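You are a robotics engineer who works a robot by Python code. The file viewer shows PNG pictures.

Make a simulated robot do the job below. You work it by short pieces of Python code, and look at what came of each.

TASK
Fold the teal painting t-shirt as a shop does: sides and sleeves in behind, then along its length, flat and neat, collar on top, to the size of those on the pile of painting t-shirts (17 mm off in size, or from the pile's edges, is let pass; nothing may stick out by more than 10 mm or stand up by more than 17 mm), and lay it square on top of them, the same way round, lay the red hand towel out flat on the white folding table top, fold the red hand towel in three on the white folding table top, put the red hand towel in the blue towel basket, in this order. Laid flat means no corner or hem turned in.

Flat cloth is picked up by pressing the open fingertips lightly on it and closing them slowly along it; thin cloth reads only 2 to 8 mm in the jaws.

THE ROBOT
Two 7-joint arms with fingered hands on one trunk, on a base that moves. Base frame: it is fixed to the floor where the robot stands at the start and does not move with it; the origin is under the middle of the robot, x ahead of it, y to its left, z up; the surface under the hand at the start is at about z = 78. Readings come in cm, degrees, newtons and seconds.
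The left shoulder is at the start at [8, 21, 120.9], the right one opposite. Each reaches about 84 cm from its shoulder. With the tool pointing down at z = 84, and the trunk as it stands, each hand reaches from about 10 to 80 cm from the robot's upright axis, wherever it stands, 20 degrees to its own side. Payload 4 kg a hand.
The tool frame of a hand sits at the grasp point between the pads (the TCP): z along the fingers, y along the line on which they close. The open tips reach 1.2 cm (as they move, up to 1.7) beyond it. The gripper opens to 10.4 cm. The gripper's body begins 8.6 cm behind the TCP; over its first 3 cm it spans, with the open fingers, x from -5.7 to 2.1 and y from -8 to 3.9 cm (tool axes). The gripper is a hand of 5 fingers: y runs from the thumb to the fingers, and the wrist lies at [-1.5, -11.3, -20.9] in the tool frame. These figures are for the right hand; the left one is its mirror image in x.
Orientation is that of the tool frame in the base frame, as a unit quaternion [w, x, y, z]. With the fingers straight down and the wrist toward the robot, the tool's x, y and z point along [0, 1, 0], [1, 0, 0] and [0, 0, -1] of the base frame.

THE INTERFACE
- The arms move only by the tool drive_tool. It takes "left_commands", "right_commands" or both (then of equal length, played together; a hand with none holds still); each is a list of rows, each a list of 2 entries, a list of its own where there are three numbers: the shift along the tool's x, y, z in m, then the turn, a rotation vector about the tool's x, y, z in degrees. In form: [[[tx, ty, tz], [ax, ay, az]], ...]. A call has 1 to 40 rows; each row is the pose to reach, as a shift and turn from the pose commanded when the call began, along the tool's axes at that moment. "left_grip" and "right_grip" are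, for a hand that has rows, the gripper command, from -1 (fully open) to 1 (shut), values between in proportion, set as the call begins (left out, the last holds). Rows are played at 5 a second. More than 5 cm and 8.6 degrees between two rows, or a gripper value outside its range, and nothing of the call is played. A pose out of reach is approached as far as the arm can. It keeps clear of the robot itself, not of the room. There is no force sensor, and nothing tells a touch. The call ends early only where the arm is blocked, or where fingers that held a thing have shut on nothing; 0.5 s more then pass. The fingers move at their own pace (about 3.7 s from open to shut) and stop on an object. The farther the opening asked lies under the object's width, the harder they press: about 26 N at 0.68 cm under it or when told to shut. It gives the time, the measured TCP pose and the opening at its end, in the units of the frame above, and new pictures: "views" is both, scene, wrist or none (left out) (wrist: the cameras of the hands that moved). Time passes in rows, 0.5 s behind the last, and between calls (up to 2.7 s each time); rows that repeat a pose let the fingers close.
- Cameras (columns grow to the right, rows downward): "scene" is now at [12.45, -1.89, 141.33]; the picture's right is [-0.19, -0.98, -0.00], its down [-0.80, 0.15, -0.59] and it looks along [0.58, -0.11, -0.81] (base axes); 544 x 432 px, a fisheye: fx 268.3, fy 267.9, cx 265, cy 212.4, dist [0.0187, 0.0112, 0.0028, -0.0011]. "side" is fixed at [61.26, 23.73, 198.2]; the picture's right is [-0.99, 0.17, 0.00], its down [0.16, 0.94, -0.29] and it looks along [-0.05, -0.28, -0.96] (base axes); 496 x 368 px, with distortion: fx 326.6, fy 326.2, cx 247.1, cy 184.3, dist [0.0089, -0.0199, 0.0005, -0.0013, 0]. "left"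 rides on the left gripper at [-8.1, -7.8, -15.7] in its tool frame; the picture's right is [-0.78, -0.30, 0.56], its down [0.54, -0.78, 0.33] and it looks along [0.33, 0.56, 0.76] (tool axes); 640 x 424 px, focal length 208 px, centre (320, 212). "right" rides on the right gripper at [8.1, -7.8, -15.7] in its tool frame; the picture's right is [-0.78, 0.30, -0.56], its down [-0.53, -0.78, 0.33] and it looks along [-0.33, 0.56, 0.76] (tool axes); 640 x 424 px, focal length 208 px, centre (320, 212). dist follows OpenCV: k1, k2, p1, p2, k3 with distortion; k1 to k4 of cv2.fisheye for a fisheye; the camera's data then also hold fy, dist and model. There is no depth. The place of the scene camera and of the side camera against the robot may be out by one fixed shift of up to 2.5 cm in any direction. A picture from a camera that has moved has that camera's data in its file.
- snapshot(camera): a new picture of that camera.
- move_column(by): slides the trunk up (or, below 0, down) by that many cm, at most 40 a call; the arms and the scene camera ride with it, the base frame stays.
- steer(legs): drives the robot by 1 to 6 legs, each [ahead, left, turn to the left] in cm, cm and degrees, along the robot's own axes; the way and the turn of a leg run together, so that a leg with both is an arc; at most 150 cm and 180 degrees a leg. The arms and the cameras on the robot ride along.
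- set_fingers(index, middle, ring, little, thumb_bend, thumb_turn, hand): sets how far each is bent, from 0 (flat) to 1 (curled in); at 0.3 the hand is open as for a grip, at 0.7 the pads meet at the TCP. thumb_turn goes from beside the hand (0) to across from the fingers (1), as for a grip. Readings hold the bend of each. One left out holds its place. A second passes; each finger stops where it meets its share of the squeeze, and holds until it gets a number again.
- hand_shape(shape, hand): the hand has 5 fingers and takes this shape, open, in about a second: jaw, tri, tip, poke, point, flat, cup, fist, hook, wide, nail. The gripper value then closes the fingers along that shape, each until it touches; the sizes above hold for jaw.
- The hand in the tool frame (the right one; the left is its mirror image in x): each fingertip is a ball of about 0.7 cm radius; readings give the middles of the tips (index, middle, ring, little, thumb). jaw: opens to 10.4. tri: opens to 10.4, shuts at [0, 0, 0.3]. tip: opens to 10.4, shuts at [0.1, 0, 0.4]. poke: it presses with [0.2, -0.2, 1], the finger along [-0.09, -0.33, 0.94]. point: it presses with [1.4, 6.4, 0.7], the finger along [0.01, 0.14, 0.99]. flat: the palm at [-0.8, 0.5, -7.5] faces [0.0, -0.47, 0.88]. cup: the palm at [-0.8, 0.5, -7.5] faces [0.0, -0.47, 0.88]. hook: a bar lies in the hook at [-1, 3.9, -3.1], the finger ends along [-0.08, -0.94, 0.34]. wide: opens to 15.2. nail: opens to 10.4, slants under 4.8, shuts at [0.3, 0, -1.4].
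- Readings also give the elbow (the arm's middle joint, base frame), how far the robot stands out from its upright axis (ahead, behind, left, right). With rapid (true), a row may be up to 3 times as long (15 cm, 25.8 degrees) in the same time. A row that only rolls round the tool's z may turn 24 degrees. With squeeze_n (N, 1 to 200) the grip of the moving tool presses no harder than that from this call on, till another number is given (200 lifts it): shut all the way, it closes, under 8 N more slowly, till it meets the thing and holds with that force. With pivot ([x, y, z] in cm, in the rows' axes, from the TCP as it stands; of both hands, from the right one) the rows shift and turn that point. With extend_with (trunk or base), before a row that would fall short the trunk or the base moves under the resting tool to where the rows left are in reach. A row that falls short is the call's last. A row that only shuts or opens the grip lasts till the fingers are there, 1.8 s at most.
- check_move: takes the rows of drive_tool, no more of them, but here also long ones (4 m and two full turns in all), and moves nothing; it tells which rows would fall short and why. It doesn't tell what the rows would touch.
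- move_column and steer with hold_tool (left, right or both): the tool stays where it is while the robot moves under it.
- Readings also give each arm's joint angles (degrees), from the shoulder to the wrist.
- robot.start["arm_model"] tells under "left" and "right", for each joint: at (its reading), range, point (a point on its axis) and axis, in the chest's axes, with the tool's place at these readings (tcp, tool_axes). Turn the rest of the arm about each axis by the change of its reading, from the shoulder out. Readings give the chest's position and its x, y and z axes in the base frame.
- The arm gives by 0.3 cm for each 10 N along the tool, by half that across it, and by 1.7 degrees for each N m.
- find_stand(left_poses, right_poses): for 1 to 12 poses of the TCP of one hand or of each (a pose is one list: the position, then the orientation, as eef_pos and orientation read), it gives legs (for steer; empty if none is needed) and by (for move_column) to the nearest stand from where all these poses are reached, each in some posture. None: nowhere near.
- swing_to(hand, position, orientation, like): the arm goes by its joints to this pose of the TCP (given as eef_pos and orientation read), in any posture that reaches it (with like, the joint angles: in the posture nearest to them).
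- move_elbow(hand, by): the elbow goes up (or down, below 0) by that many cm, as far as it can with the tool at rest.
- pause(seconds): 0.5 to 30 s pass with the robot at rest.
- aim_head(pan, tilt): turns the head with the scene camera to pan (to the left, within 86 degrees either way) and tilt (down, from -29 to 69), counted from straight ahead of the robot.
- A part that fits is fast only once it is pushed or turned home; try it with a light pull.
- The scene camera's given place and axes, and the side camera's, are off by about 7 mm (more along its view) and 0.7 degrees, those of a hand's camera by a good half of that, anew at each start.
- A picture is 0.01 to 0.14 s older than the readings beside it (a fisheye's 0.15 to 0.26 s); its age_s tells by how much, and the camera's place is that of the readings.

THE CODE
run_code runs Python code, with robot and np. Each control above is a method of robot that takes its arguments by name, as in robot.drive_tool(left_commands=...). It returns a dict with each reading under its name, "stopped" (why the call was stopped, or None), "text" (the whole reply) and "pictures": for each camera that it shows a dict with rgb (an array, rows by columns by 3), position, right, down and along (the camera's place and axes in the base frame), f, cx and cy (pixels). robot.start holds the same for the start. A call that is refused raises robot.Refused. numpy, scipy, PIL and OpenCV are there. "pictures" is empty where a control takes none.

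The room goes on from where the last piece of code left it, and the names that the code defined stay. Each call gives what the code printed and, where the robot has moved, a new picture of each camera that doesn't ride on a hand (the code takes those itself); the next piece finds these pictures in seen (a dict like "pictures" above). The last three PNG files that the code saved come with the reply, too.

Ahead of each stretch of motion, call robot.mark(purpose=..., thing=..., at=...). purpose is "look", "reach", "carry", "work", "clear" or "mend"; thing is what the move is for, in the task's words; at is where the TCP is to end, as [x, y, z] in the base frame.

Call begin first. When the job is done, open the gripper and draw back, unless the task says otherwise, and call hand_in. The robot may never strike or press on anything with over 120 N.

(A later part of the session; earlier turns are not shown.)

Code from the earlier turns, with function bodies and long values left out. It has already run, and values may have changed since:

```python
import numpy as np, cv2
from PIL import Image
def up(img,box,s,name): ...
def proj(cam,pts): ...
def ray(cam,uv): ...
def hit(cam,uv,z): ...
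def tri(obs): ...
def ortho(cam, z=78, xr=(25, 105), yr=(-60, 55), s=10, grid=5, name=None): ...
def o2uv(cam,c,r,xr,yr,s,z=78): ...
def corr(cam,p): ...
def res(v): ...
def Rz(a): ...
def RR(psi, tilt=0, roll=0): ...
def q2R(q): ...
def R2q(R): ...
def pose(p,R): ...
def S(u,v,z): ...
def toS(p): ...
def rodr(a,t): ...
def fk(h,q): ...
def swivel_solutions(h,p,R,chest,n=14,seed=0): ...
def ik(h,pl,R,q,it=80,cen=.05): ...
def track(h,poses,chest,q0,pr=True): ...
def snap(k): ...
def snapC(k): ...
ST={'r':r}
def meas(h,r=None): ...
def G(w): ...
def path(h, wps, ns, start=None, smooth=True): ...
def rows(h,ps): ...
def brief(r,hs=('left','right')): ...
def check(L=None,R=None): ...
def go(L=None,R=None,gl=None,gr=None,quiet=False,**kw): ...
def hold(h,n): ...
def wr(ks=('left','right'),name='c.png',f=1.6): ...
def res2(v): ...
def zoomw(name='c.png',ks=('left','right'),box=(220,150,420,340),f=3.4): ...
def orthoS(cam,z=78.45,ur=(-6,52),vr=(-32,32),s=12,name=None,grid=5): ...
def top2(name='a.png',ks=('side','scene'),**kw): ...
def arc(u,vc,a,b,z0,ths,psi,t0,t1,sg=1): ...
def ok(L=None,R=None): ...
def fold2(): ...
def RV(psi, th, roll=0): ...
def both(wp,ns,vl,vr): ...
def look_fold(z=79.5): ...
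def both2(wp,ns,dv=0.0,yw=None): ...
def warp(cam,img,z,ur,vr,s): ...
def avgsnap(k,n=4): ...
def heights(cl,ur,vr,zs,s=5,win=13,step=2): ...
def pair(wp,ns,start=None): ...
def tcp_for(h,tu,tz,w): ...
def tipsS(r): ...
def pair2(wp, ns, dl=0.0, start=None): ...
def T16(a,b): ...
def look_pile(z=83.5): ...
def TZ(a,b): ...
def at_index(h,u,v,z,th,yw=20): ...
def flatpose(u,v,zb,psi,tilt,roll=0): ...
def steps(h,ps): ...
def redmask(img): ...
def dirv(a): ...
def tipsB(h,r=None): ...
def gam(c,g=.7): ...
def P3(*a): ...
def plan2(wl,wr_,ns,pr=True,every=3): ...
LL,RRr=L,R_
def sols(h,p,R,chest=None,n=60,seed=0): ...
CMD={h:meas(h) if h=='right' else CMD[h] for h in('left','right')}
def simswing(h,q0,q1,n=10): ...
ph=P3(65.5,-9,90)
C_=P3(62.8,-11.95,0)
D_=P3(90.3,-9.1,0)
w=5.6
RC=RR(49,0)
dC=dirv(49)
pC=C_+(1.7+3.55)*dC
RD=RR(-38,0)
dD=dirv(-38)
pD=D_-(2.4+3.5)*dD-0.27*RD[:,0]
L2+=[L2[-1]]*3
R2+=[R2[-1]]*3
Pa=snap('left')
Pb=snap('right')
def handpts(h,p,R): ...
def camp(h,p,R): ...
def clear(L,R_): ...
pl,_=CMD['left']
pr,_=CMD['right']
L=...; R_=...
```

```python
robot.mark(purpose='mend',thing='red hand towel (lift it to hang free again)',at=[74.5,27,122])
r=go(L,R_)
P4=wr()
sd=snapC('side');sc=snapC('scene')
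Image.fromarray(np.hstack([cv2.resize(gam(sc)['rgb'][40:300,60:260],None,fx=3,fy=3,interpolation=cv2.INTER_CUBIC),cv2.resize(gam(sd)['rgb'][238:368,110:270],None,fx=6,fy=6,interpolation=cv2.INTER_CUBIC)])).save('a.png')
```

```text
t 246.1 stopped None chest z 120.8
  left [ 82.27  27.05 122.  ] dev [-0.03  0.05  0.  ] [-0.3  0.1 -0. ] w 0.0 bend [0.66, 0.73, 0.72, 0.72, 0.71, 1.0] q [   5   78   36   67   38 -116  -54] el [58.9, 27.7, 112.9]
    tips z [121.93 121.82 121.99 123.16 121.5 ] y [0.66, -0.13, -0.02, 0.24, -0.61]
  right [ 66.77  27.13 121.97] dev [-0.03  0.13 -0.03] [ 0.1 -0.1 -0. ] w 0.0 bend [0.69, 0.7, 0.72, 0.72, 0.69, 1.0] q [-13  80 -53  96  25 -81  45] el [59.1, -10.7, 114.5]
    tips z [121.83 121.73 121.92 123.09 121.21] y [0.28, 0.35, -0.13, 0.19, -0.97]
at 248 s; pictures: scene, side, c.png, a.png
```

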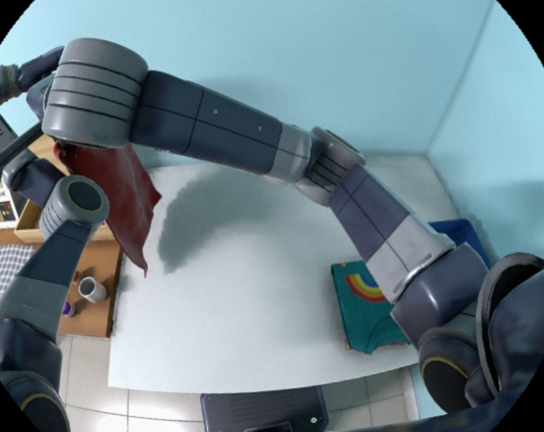

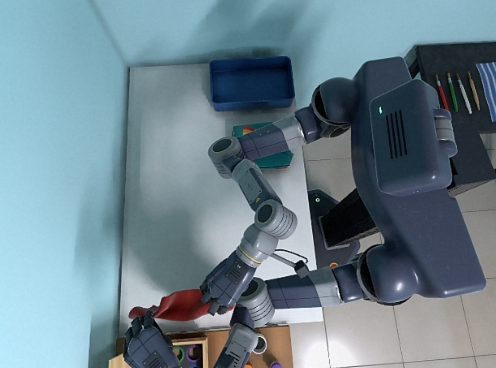

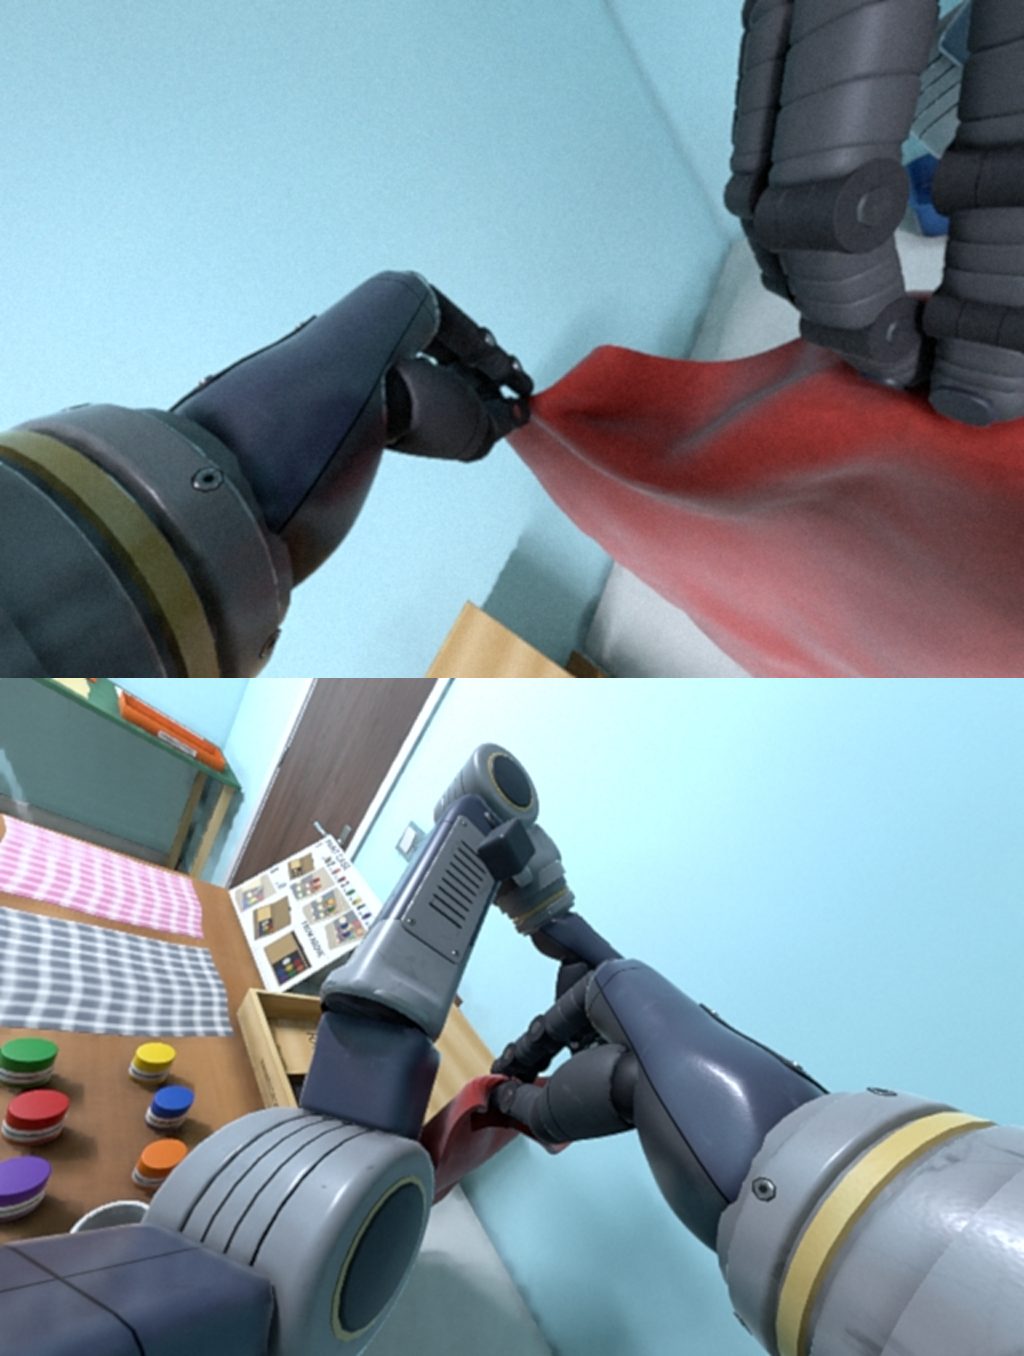

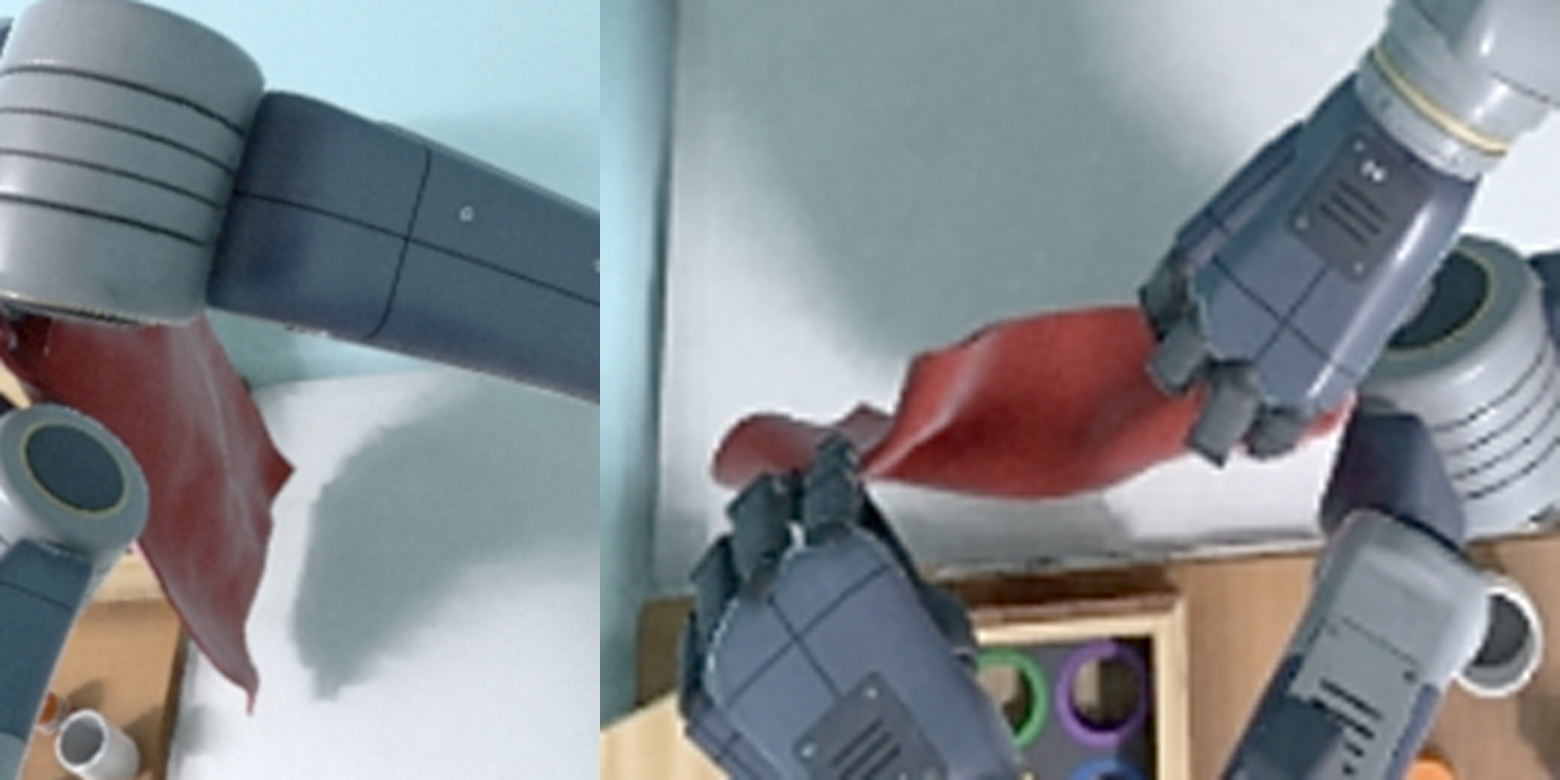

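```python
sd=snapC('side');sc=snapC('scene');cl=snapC('left')
print(tri([(sd,np.array([154.2,305.8])),(sc,np.array([157.5,196.]))]))
up(gam(sc)['rgb'],(90,130,190,290),6,'a.png')
up(gam(sd)['rgb'],(120,275,215,335),12,'b.png')
up(gam(cl)['rgb'],(280,180,560,424),4,'c.png')
```

```text
(array([92.6127163 , 26.38669464, 77.41443088]), [array([1.5, 2. ]), array([ 2.1, -1.5])])
at 250 s; pictures: a.png, b.png, c.png
```

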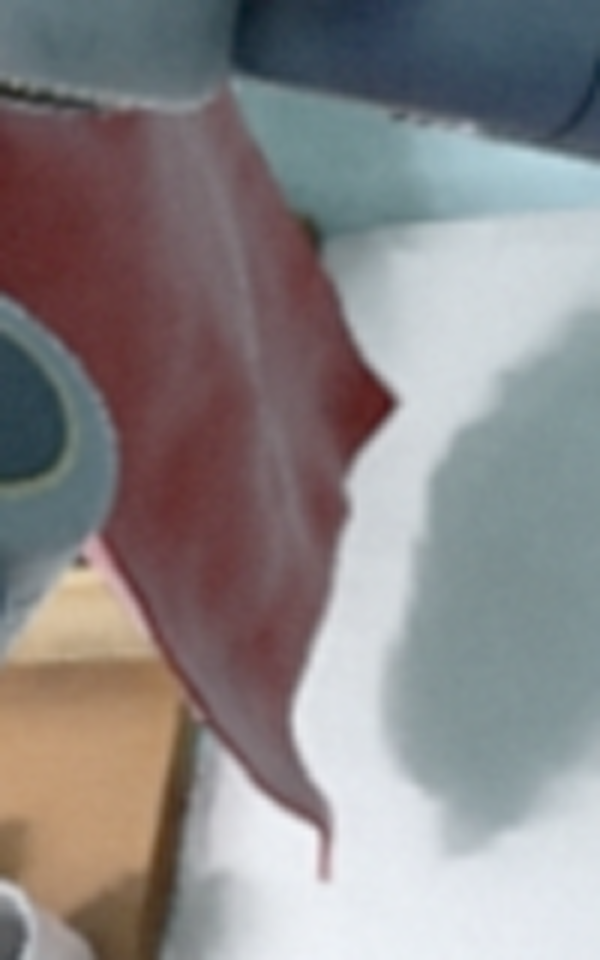

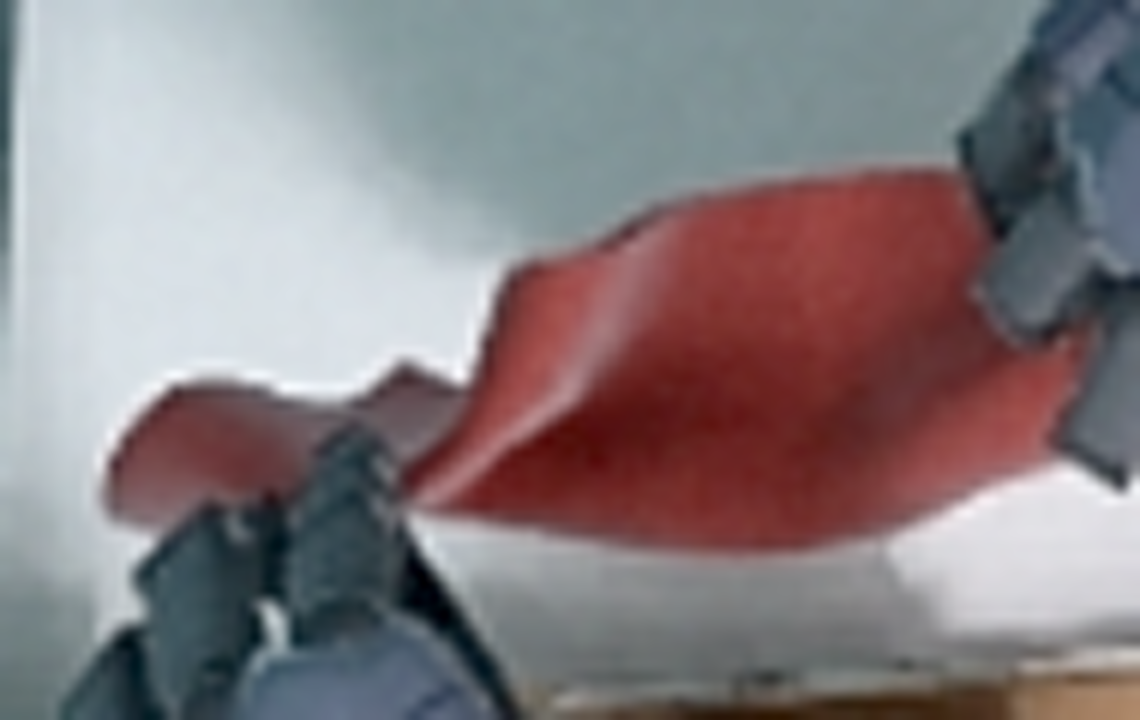

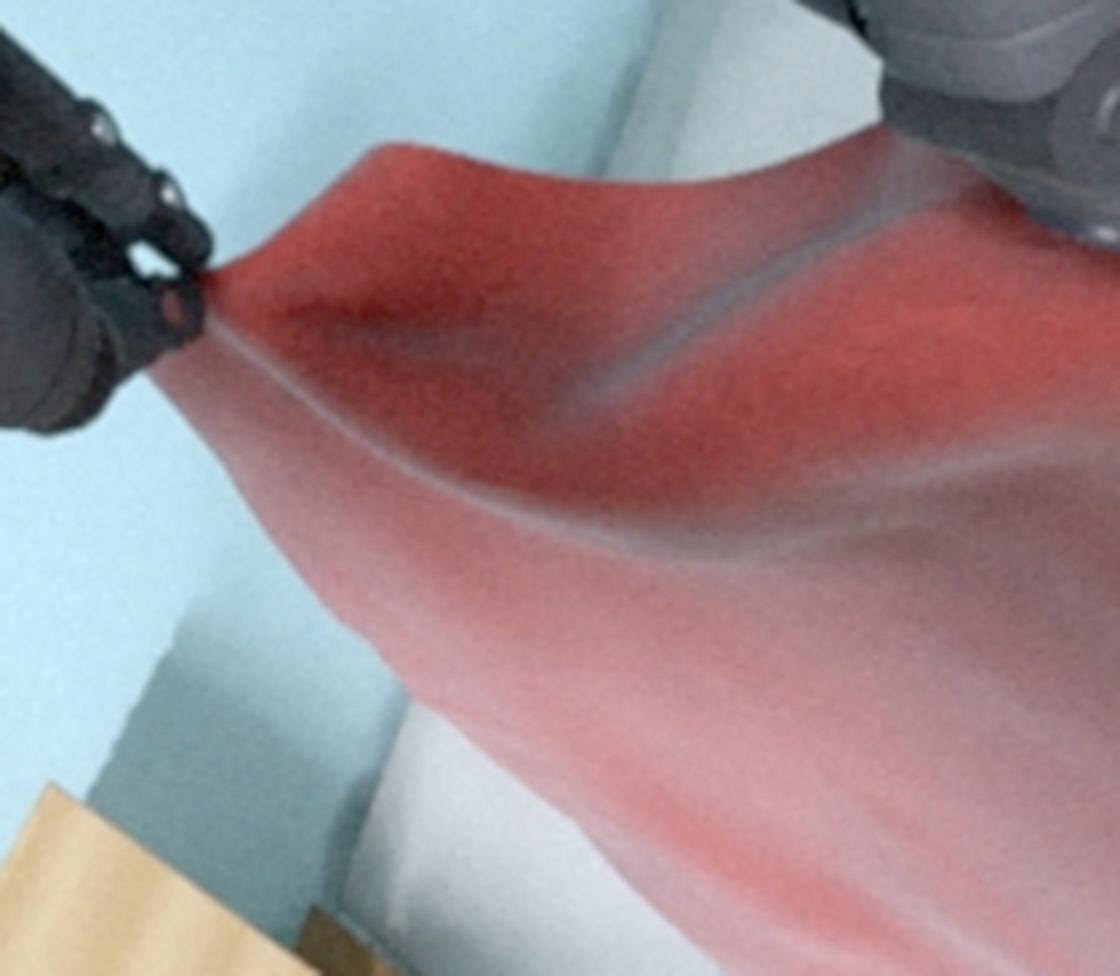

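```python
wp=[(21,117.5),(5,103),(-9.5,91),(-15.5,85.6)]
L,R_=plan2([(P3(82.3,y,z),RR(p,t)) for (y,z),p,t in zip(wp,[-58,-58,-58,-56],[35,38,44,48])],[(P3(66.9,y,z),RR(p,t)) for (y,z),p,t in zip(wp,[42,43,45,45],[31,18,5,0])],[3,6,5,3],every=4)
clear(L,R_)
```

```text
(np.float64(3.97), np.float64(1.49)) (np.float64(3.97), np.float64(2.63)) (True, 'every row is in reach')
sep [15.5 15.4 15.4 15.4 15.4 15.4 15.4 15.4 15.4 15.4 15.4 15.4 15.4 15.4
 15.4 15.4 15.4]
l [ 82.  19. 116.] err 0.0 [ 28  59 -20  79  79 -81 -38] elbow [ 52.  39. 104.] margin 34@6
l [ 82.   8. 105.] err 0.0 [ 22  45 -33  83  73 -61 -41] elbow [48. 35. 98.] margin 53@6
l [82. -4. 96.] err 0.0 [  6  36 -33  72  73 -39 -54] elbow [46. 29. 95.] margin 69@4
l [ 82. -14.  87.] err 0.0 [-25  35  -2  48  90 -30 -93] elbow [44. 20. 95.] margin 46@4
r [ 67.  19. 116.] err 0.0 [  9  79 -64 110  36 -75  49] elbow [ 59. -22. 114.] margin 36@4
r [ 67.   8. 105.] err 0.0 [ 34  68 -75 120  43 -66  37] elbow [ 52. -33. 109.] margin 27@4
r [67. -4. 96.] err 0.0 [ 61  55 -85 117  55 -62   6] elbow [ 40. -38. 103.] margin 29@4
r [ 67. -14.  87.] err 0.0 [ 75  47 -89 106  62 -65 -21] elbow [ 34. -37. 100.] margin 32@1
camL-handR [8.9 8.8 8.8 8.6 8.4 8.3 8.1 8.  7.8 7.7 7.6 7.5 7.5 7.4 7.3 7.2 7. ]
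camR-handL [28.8 28.6 28.5 28.1 27.8 27.4 27.1 26.7 26.4 26.  25.5 25.2 24.8 24.4
 24.  23.6 23.3]
at 250 s; pictures: scene, side
```

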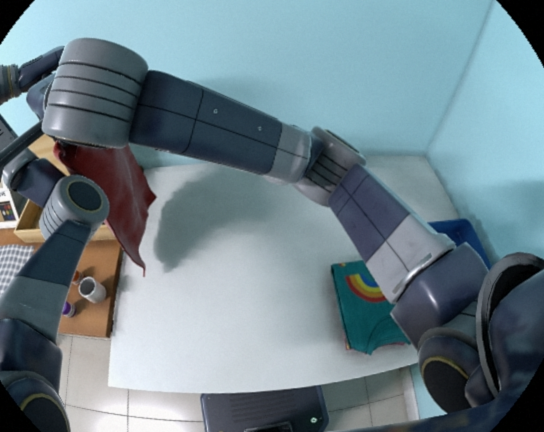

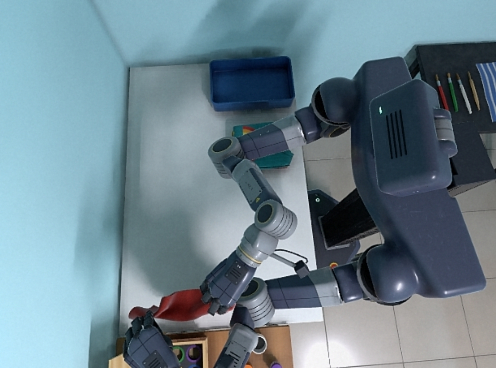

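```python
robot.mark(purpose='work',thing='red hand towel (lay it out flat)',at=[74.5,-15.5,85.6])
r=go(L,R_)
P4=wr()
sd=snapC('side');sc=snapC('scene')
Image.fromarray(np.hstack([ortho(gam(c),78.4,(54,96),(-30,30),13,5) for c in (sd,sc)])).save('a.png')
```

```text
t 254.5 stopped None chest z 120.81
  left [ 82.29 -15.63  85.68] dev [-0.01 -0.13  0.08] [ 0.  -0.1  0. ] w 0.0 bend [0.65, 0.73, 0.72, 0.72, 0.71, 1.0] q [ -41   38   30   42   81  -36 -105] el [42.3, 14.2, 96.2]
    tips z [85.91 85.6  85.68 86.71 85.1 ] y [0.8, -0.07, -0.02, 0.24, -0.61]
  right [ 66.91 -15.46  85.64] dev [0.01 0.04 0.04] [-0.1 -0.1 -0. ] w 0.0 bend [0.69, 0.71, 0.72, 0.72, 0.69, 1.0] q [ 75  36 -80 104  55 -74 -29] el [32.8, -33.1, 96.4]
    tips z [85.28 85.2  85.68 86.88 85.35] y [0.28, 0.4, -0.13, 0.19, -0.95]
at 255 s; pictures: scene, side, c.png, a.png
```

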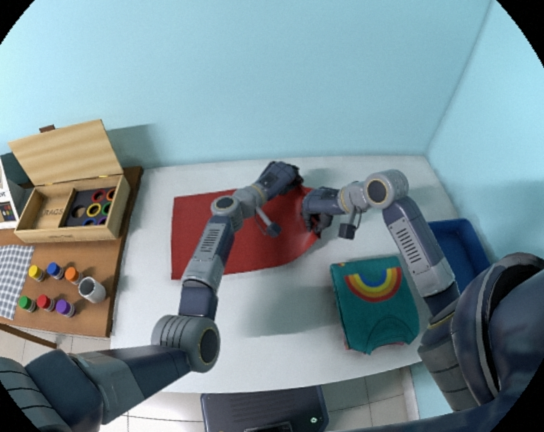

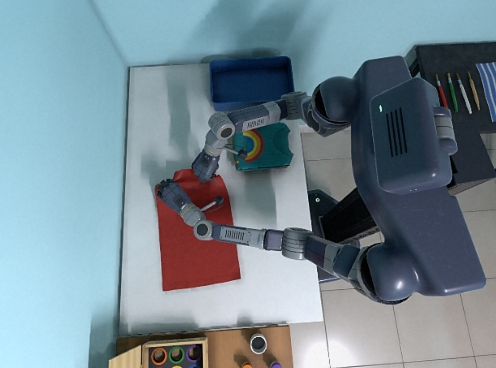

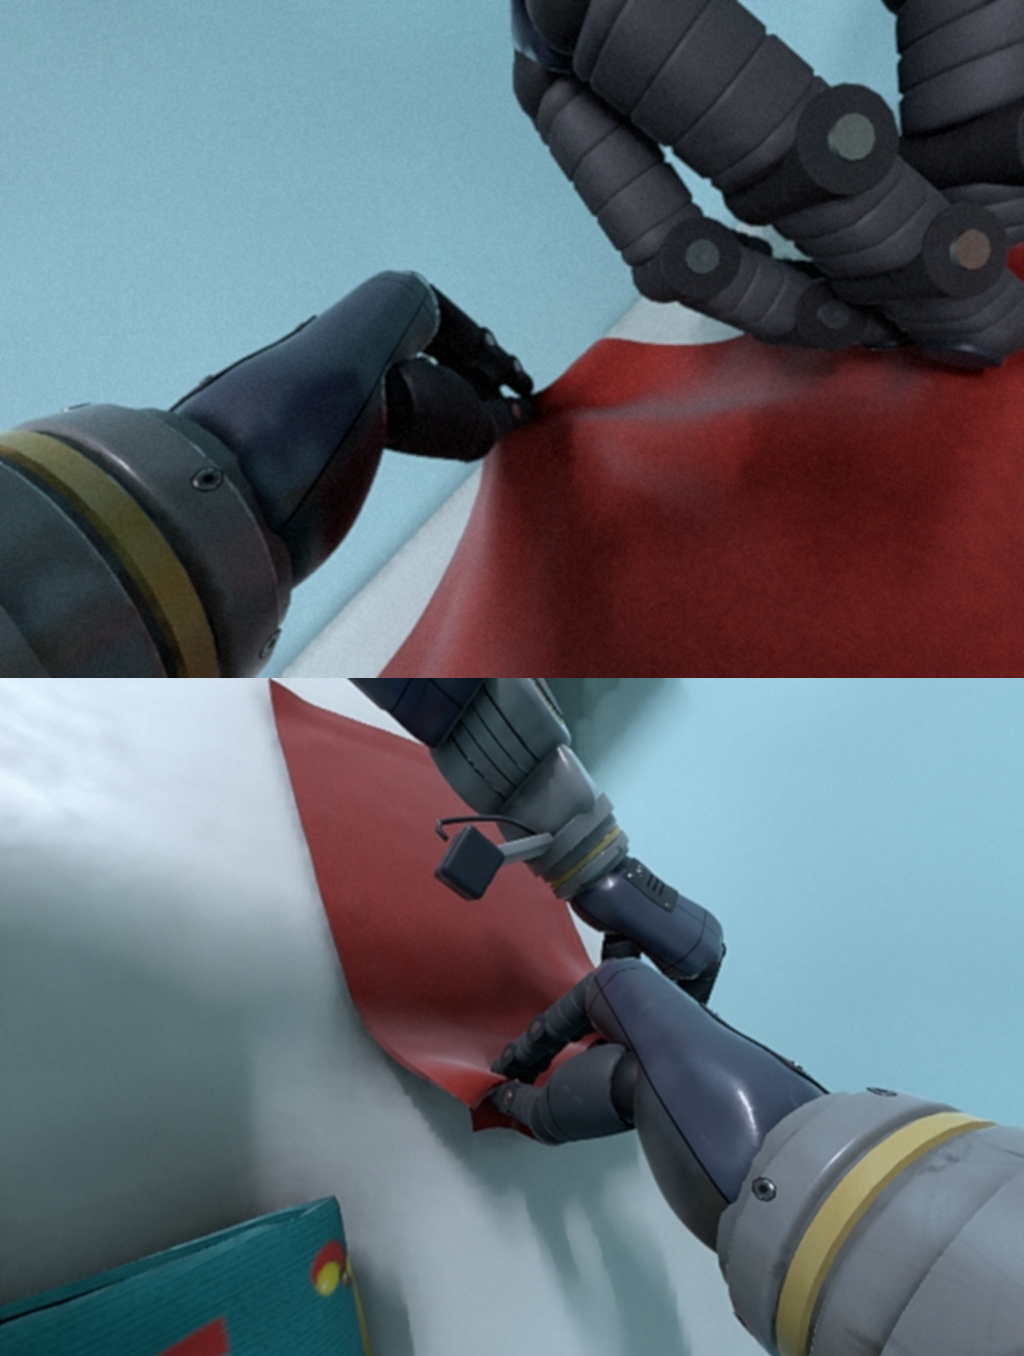

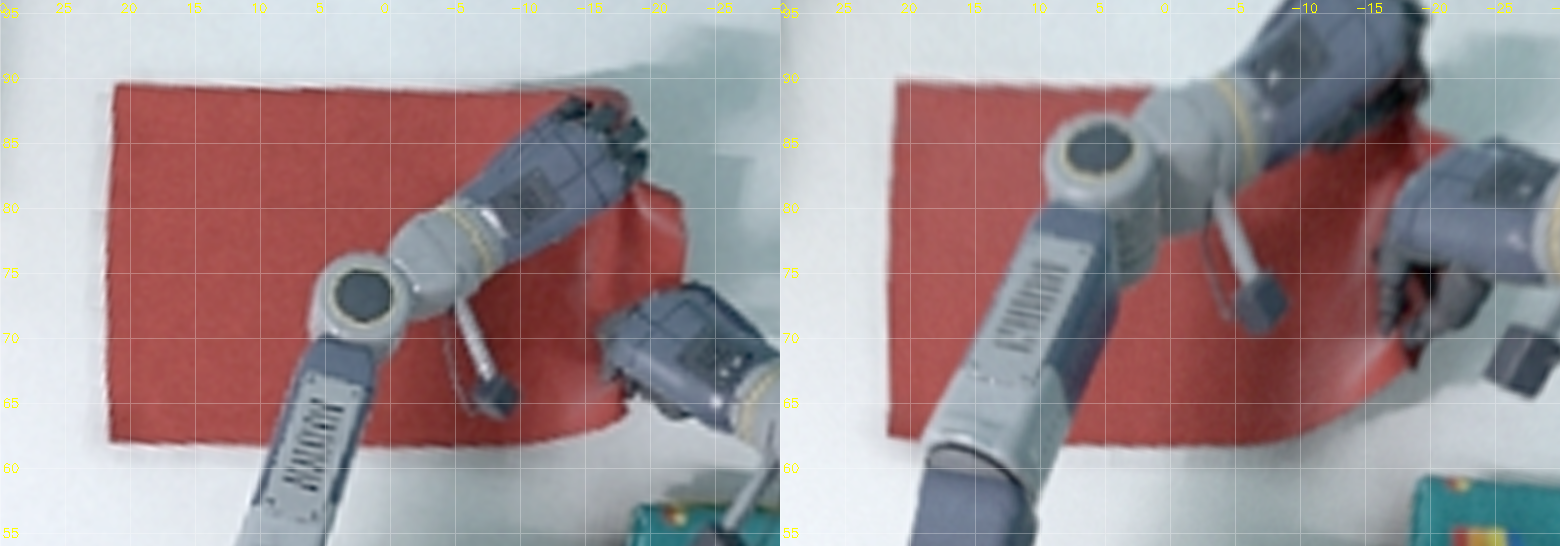

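```python
pr,Rr=CMD['right']
p1=P3(67.8,-16.6,80.3);d=dirv(45)
R1=path('right',[(p1,RR(45,0))],[4])
R2=path('right',[(p1-2.8*d+[0,0,-.2],RR(45,0))],[9],start=R1[-1])
R3=path('right',[(p1-2.8*d+[0,0,4],RR(45,0)),(P3(70,-26,89),RR(32,4)),(P3(77,-33,88),RR(18,12))],[2,3,3],start=R2[-1])
print(ok(None,R1+R2+R3),steps('right',R1+R2+R3));clear([CMD['left']]*21,R1+R2+R3)
track('right',R3[1::3],ST['r']['chest position'],ST['r']['right_joint angles'])
if ok(None,R1+R2+R3)[0]:
    robot.mark(purpose='work',thing='red hand towel (set the near corner down)',at=[float(x) for x in p1])
    r=go(None,R1,quiet=True)
    robot.mark(purpose='clear',thing='red hand towel (near corner)',at=[float(x) for x in R2[-1][0]])
    r=go(None,R2,gr=G(5.6))
    P4=wr()
```

```text
(True, 'every row is in reach') (np.float64(3.92), np.float64(5.37))
camL-handR [ 7.3  7.5  7.9  8.5  8.7  8.8  8.9  9.1  9.3  9.4  9.6  9.8 10.   9.6
  9.7 11.6 15.2 18.6 21.6 24.7 28. ]
camR-handL [22.7 22.3 21.9 21.5 21.8 22.1 22.4 22.7 23.  23.3 23.6 23.9 24.2 24.6
 25.1 25.7 26.3 26.2 25.5 24.6 23.4]
r [ 66. -19.  84.] err 0.0 [ 79  29 -74 102  54 -80 -41] elbow [ 31. -30.  94.] margin 28@1
r [ 70. -26.  89.] err 0.0 [ 72  34 -57  97  56 -81 -36] elbow [ 33. -32.  95.] margin 34@6
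r [ 77. -33.  88.] err 0.0 [ 62  34 -39  82  52 -69 -39] elbow [ 36. -30.  95.] margin 45@1
t 258.0 stopped None chest z 120.8
  right [ 65.86 -18.59  80.12] dev [ 0.04 -0.01  0.02] [-0.1  0.  -0. ] w 5.57 bend [0.48, 0.49, 0.49, 0.49, 0.49, 1.0] q [ 86  32 -87  98  56 -70 -42] el [29.5, -31.6, 95.2]
    tips z [79.74 79.76 80.07 81.3  79.85] y [3.46, 3.51, 3.43, 3.82, -3.56]
at 258 s; pictures: scene, side, c.png
```

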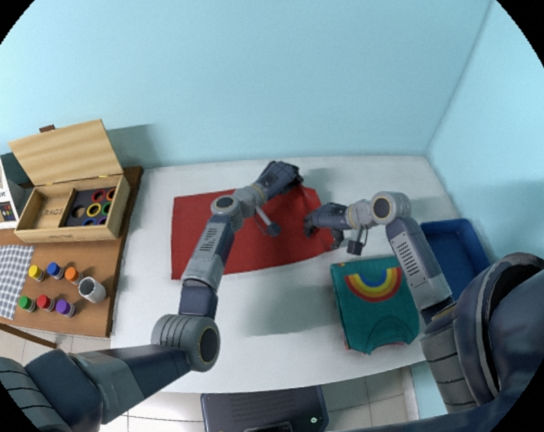

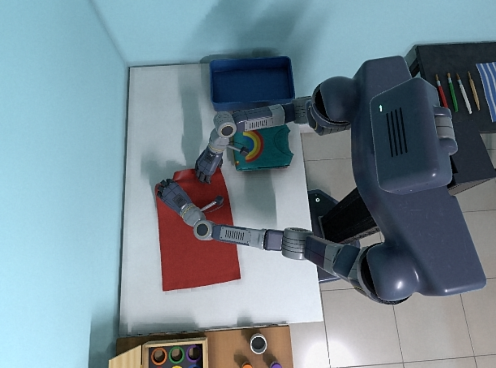

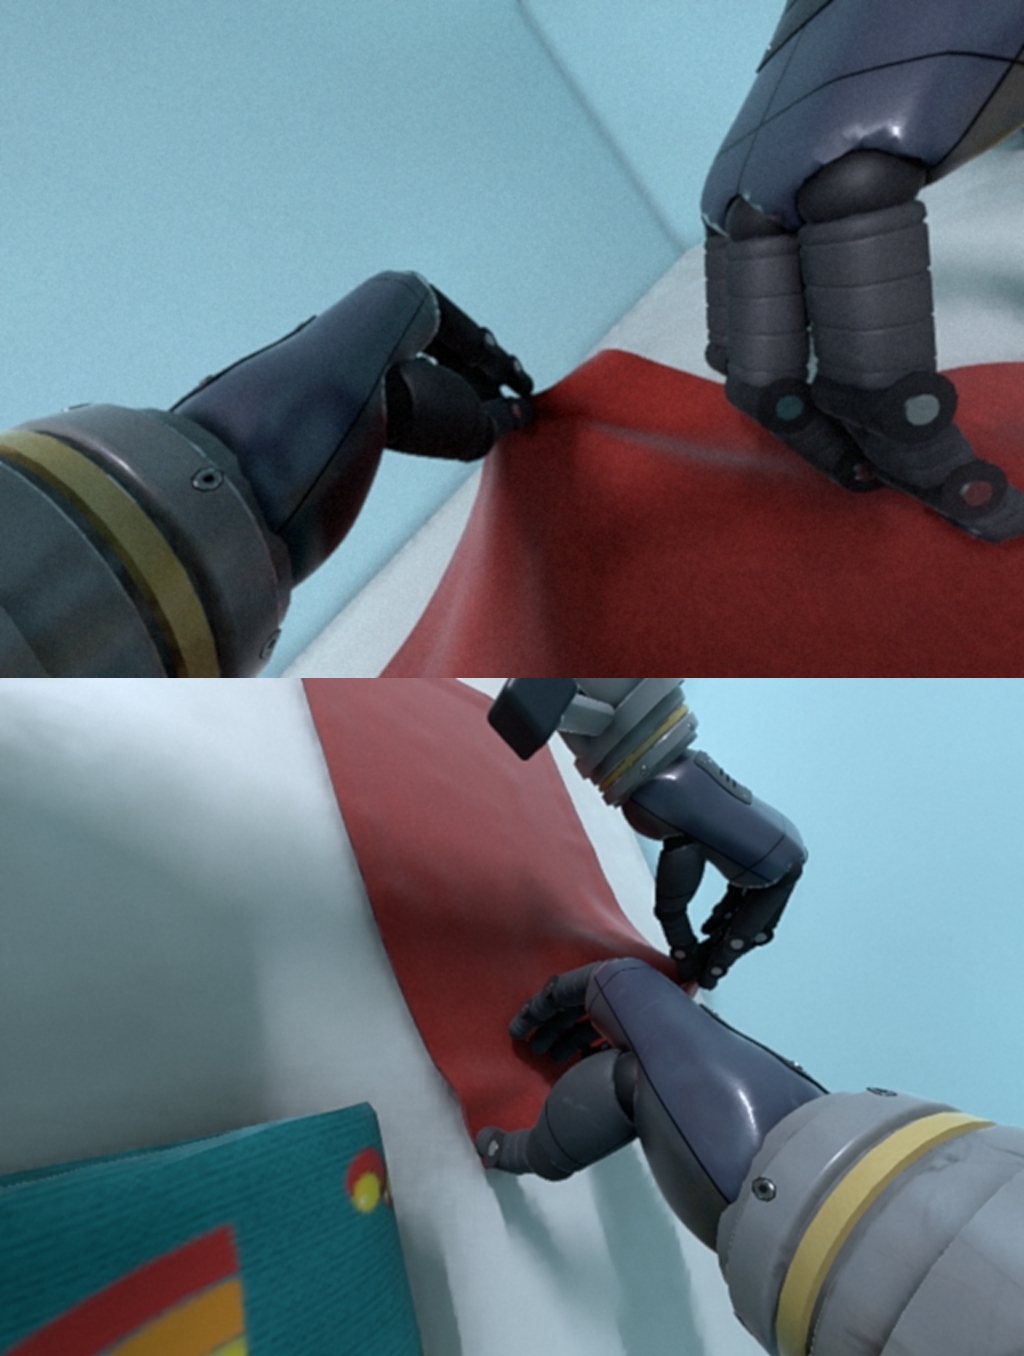

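```python
robot.mark(purpose='clear',thing='red hand towel (near corner)',at=[77,-33,88])
r=go(None,R3)
P4=wr()
cr=avgsnap('right',2);sd=snapC('side');sc=snapC('scene')
print(proj(cr,[[82.3,-15.6,85.7],[82.3,-15.6,81]]))
u,v=proj(cr,[82.3,-15.6,83]).astype(int)
up(gam(cr)['rgb'],(u-90,v-70,u+90,v+70),6,'a.png')
```

```text
t 260.2 stopped None chest z 120.74
  right [ 76.97 -33.05  88.  ] dev [-0.03 -0.05  0.  ] [ 0.1 -0.1 -0.1] w 5.57 bend [0.48, 0.49, 0.49, 0.48, 0.49, 1.0] q [ 75  43 -63  83  63 -59 -32] el [33.7, -35.5, 98.3]
    tips z [88.37 88.4  88.67 89.96 86.98] y [3.46, 3.51, 3.43, 3.82, -3.56]
[[219.65224162 120.29650922]
 [208.62122032 149.11040004]]
at 260 s; pictures: scene, side, c.png, a.png
```

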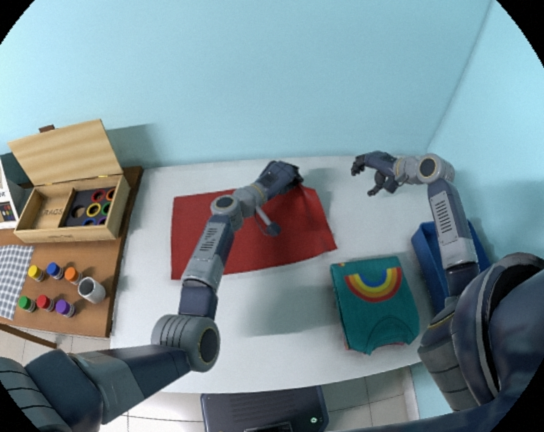

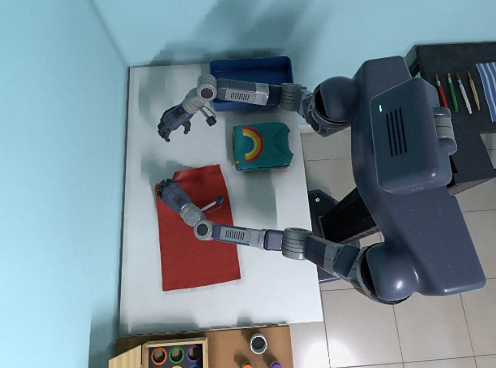

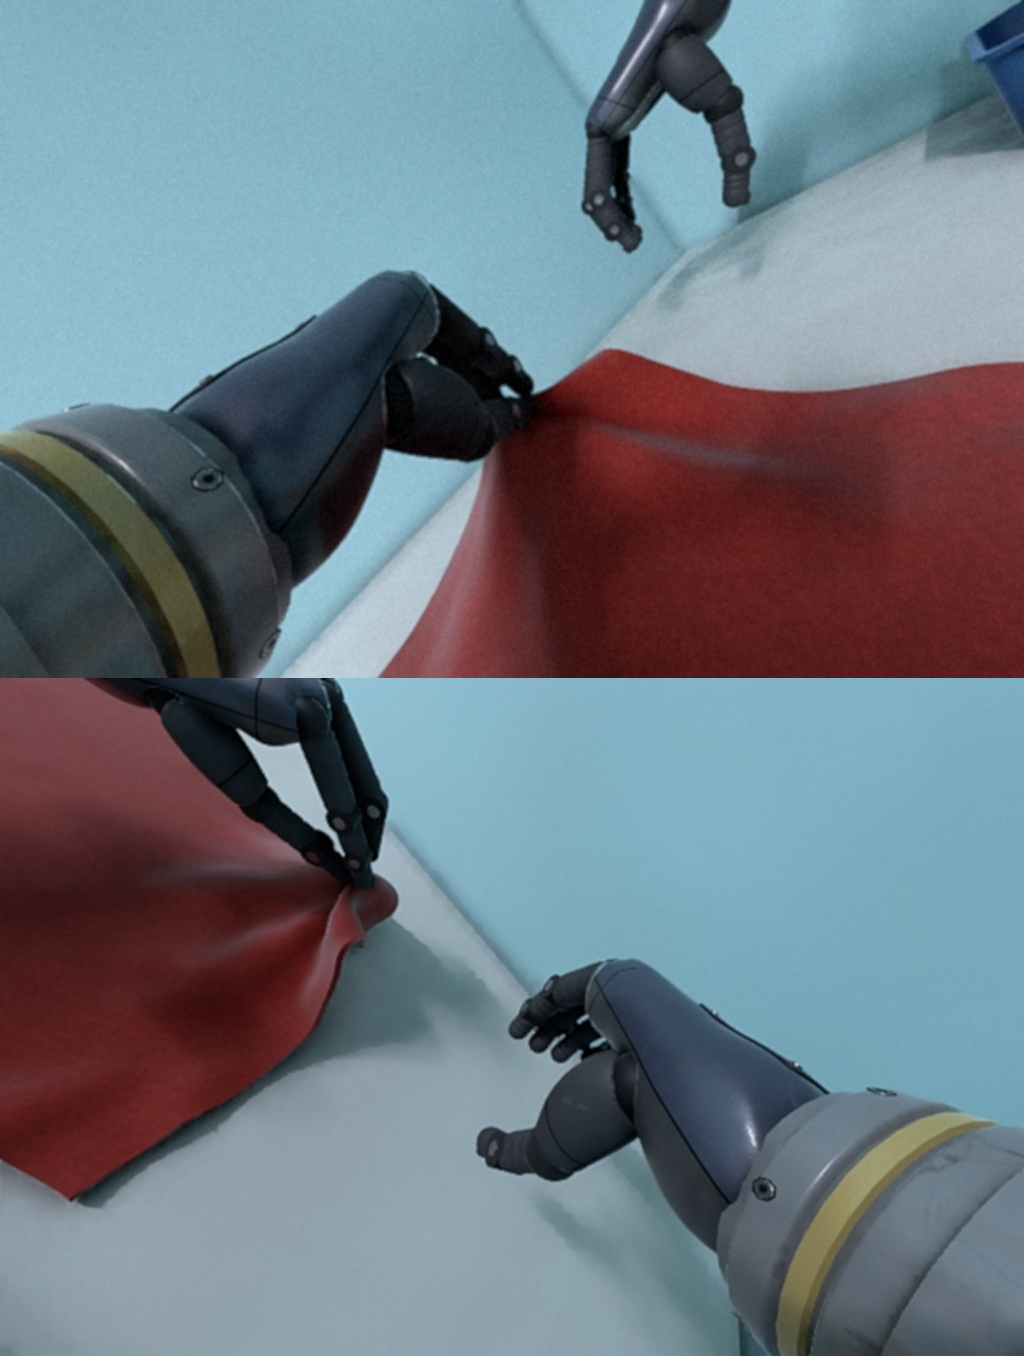

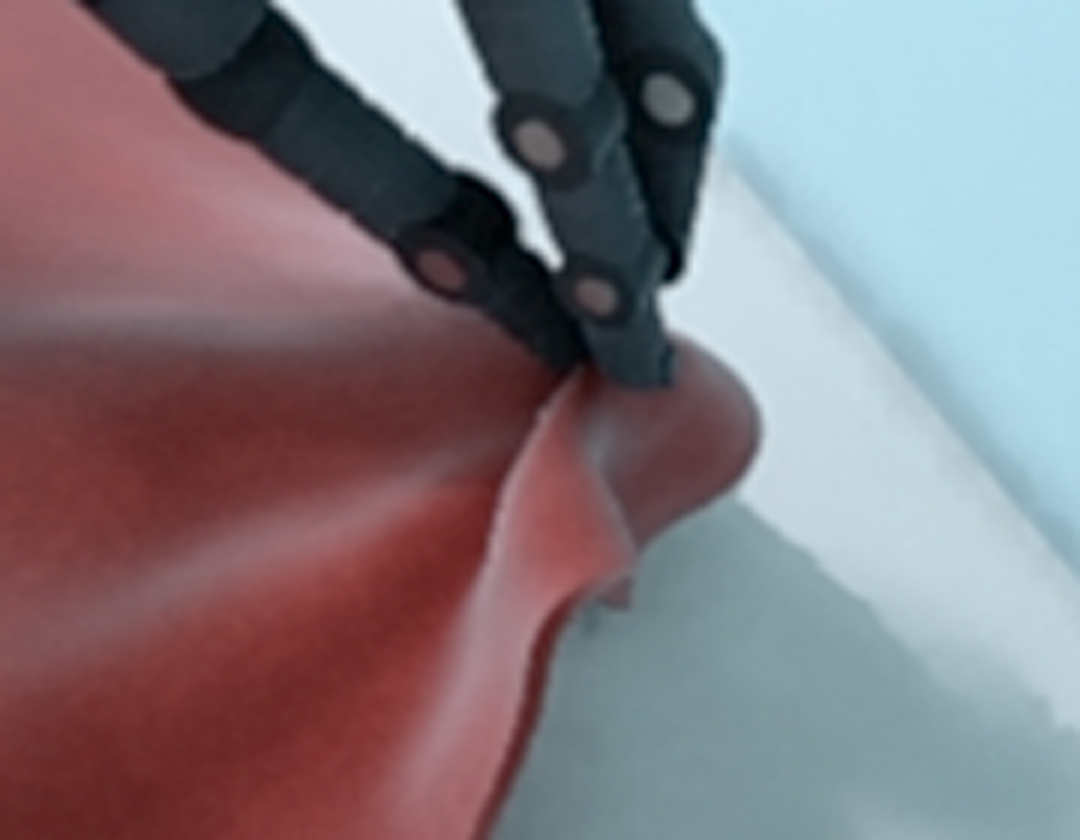

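```python
uv=np.array([u-90+630/6,v-70+607/6]);print(uv,cr['position'])
pin=P3(82.3,-15.6,85.5)
for z in (79,79.5,80,80.5,81,82):
    X=hit(cr,uv,z);print(z,X.round(1),(X-pin).round(1),np.linalg.norm(X-pin).round(1))
Image.fromarray(np.hstack([cv2.resize(gam(sc)['rgb'][150:220,260:340],None,fx=9,fy=9,interpolation=cv2.INTER_CUBIC),cv2.resize(gam(sd)['rgb'][150:220,140:220],None,fx=9,fy=9,interpolation=cv2.INTER_CUBIC)])).save('a.png')
```

```text
[227.         168.16666667] [ 63.83679997 -28.57710926 101.98663151]
79 [ 84.  -17.9  79. ] [ 1.7 -2.3 -6.5] 7.1
79.5 [ 83.6 -18.1  79.5] [ 1.3 -2.5 -6. ] 6.6
80 [ 83.1 -18.4  80. ] [ 0.8 -2.8 -5.5] 6.2
80.5 [ 82.7 -18.6  80.5] [ 0.4 -3.  -5. ] 5.8
81 [ 82.2 -18.8  81. ] [-0.1 -3.2 -4.5] 5.5
82 [ 81.4 -19.3  82. ] [-0.9 -3.7 -3.5] 5.2
at 260 s; pictures: a.png
```

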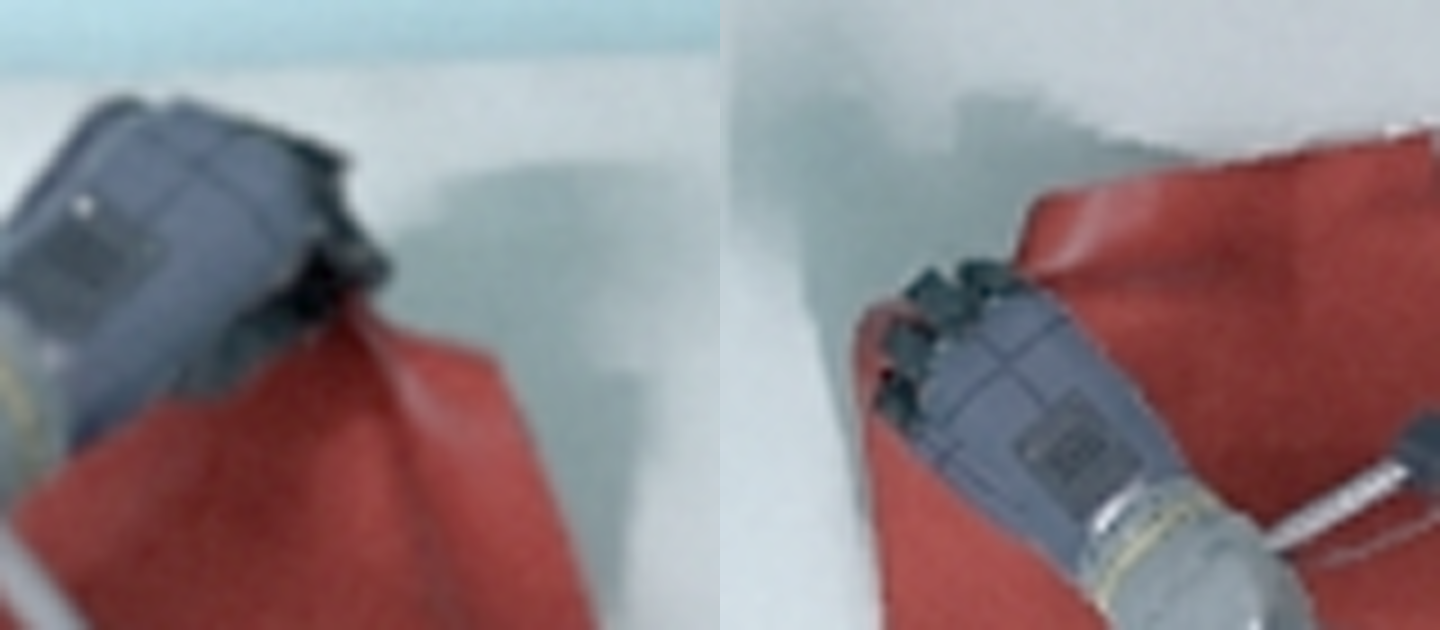

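```python
pl,Rl=CMD['left'];d=dirv(-55)
p1=pl-2.6*d;p1[2]=82.0
L=path('left',[(pl-1.3*d+[0,0,-1.8],RR(-56,47)),(p1,RR(-55,41))],[2,3])
print(ok(L));robot.mark(purpose='work',thing='red hand towel (set the far corner down)',at=[float(x) for x in p1])
r=go(L)
cr=snapC('right');sd=snapC('side')
up(gam(cr)['rgb'],(u-90,v-60,u+90,v+80),6,'a.png')
up(gam(sd)['rgb'],(140,150,240,230),9,'b.png')
```

```text
(True, 'every row is in reach')
t 261.7 stopped None chest z 120.74
  left [ 80.79 -13.49  82.11] dev [-0.02 -0.12  0.11] [ 0.1  0.1 -0.1] w 0.0 bend [0.65, 0.73, 0.72, 0.72, 0.71, 1.0] q [-40  34  27  47  71 -34 -93] el [41.0, 15.7, 94.8]
    tips z [82.08 82.03 82.1  83.22 81.57] y [0.63, -0.07, -0.02, 0.24, -0.61]
at 262 s; pictures: scene, side, a.png, b.png
```

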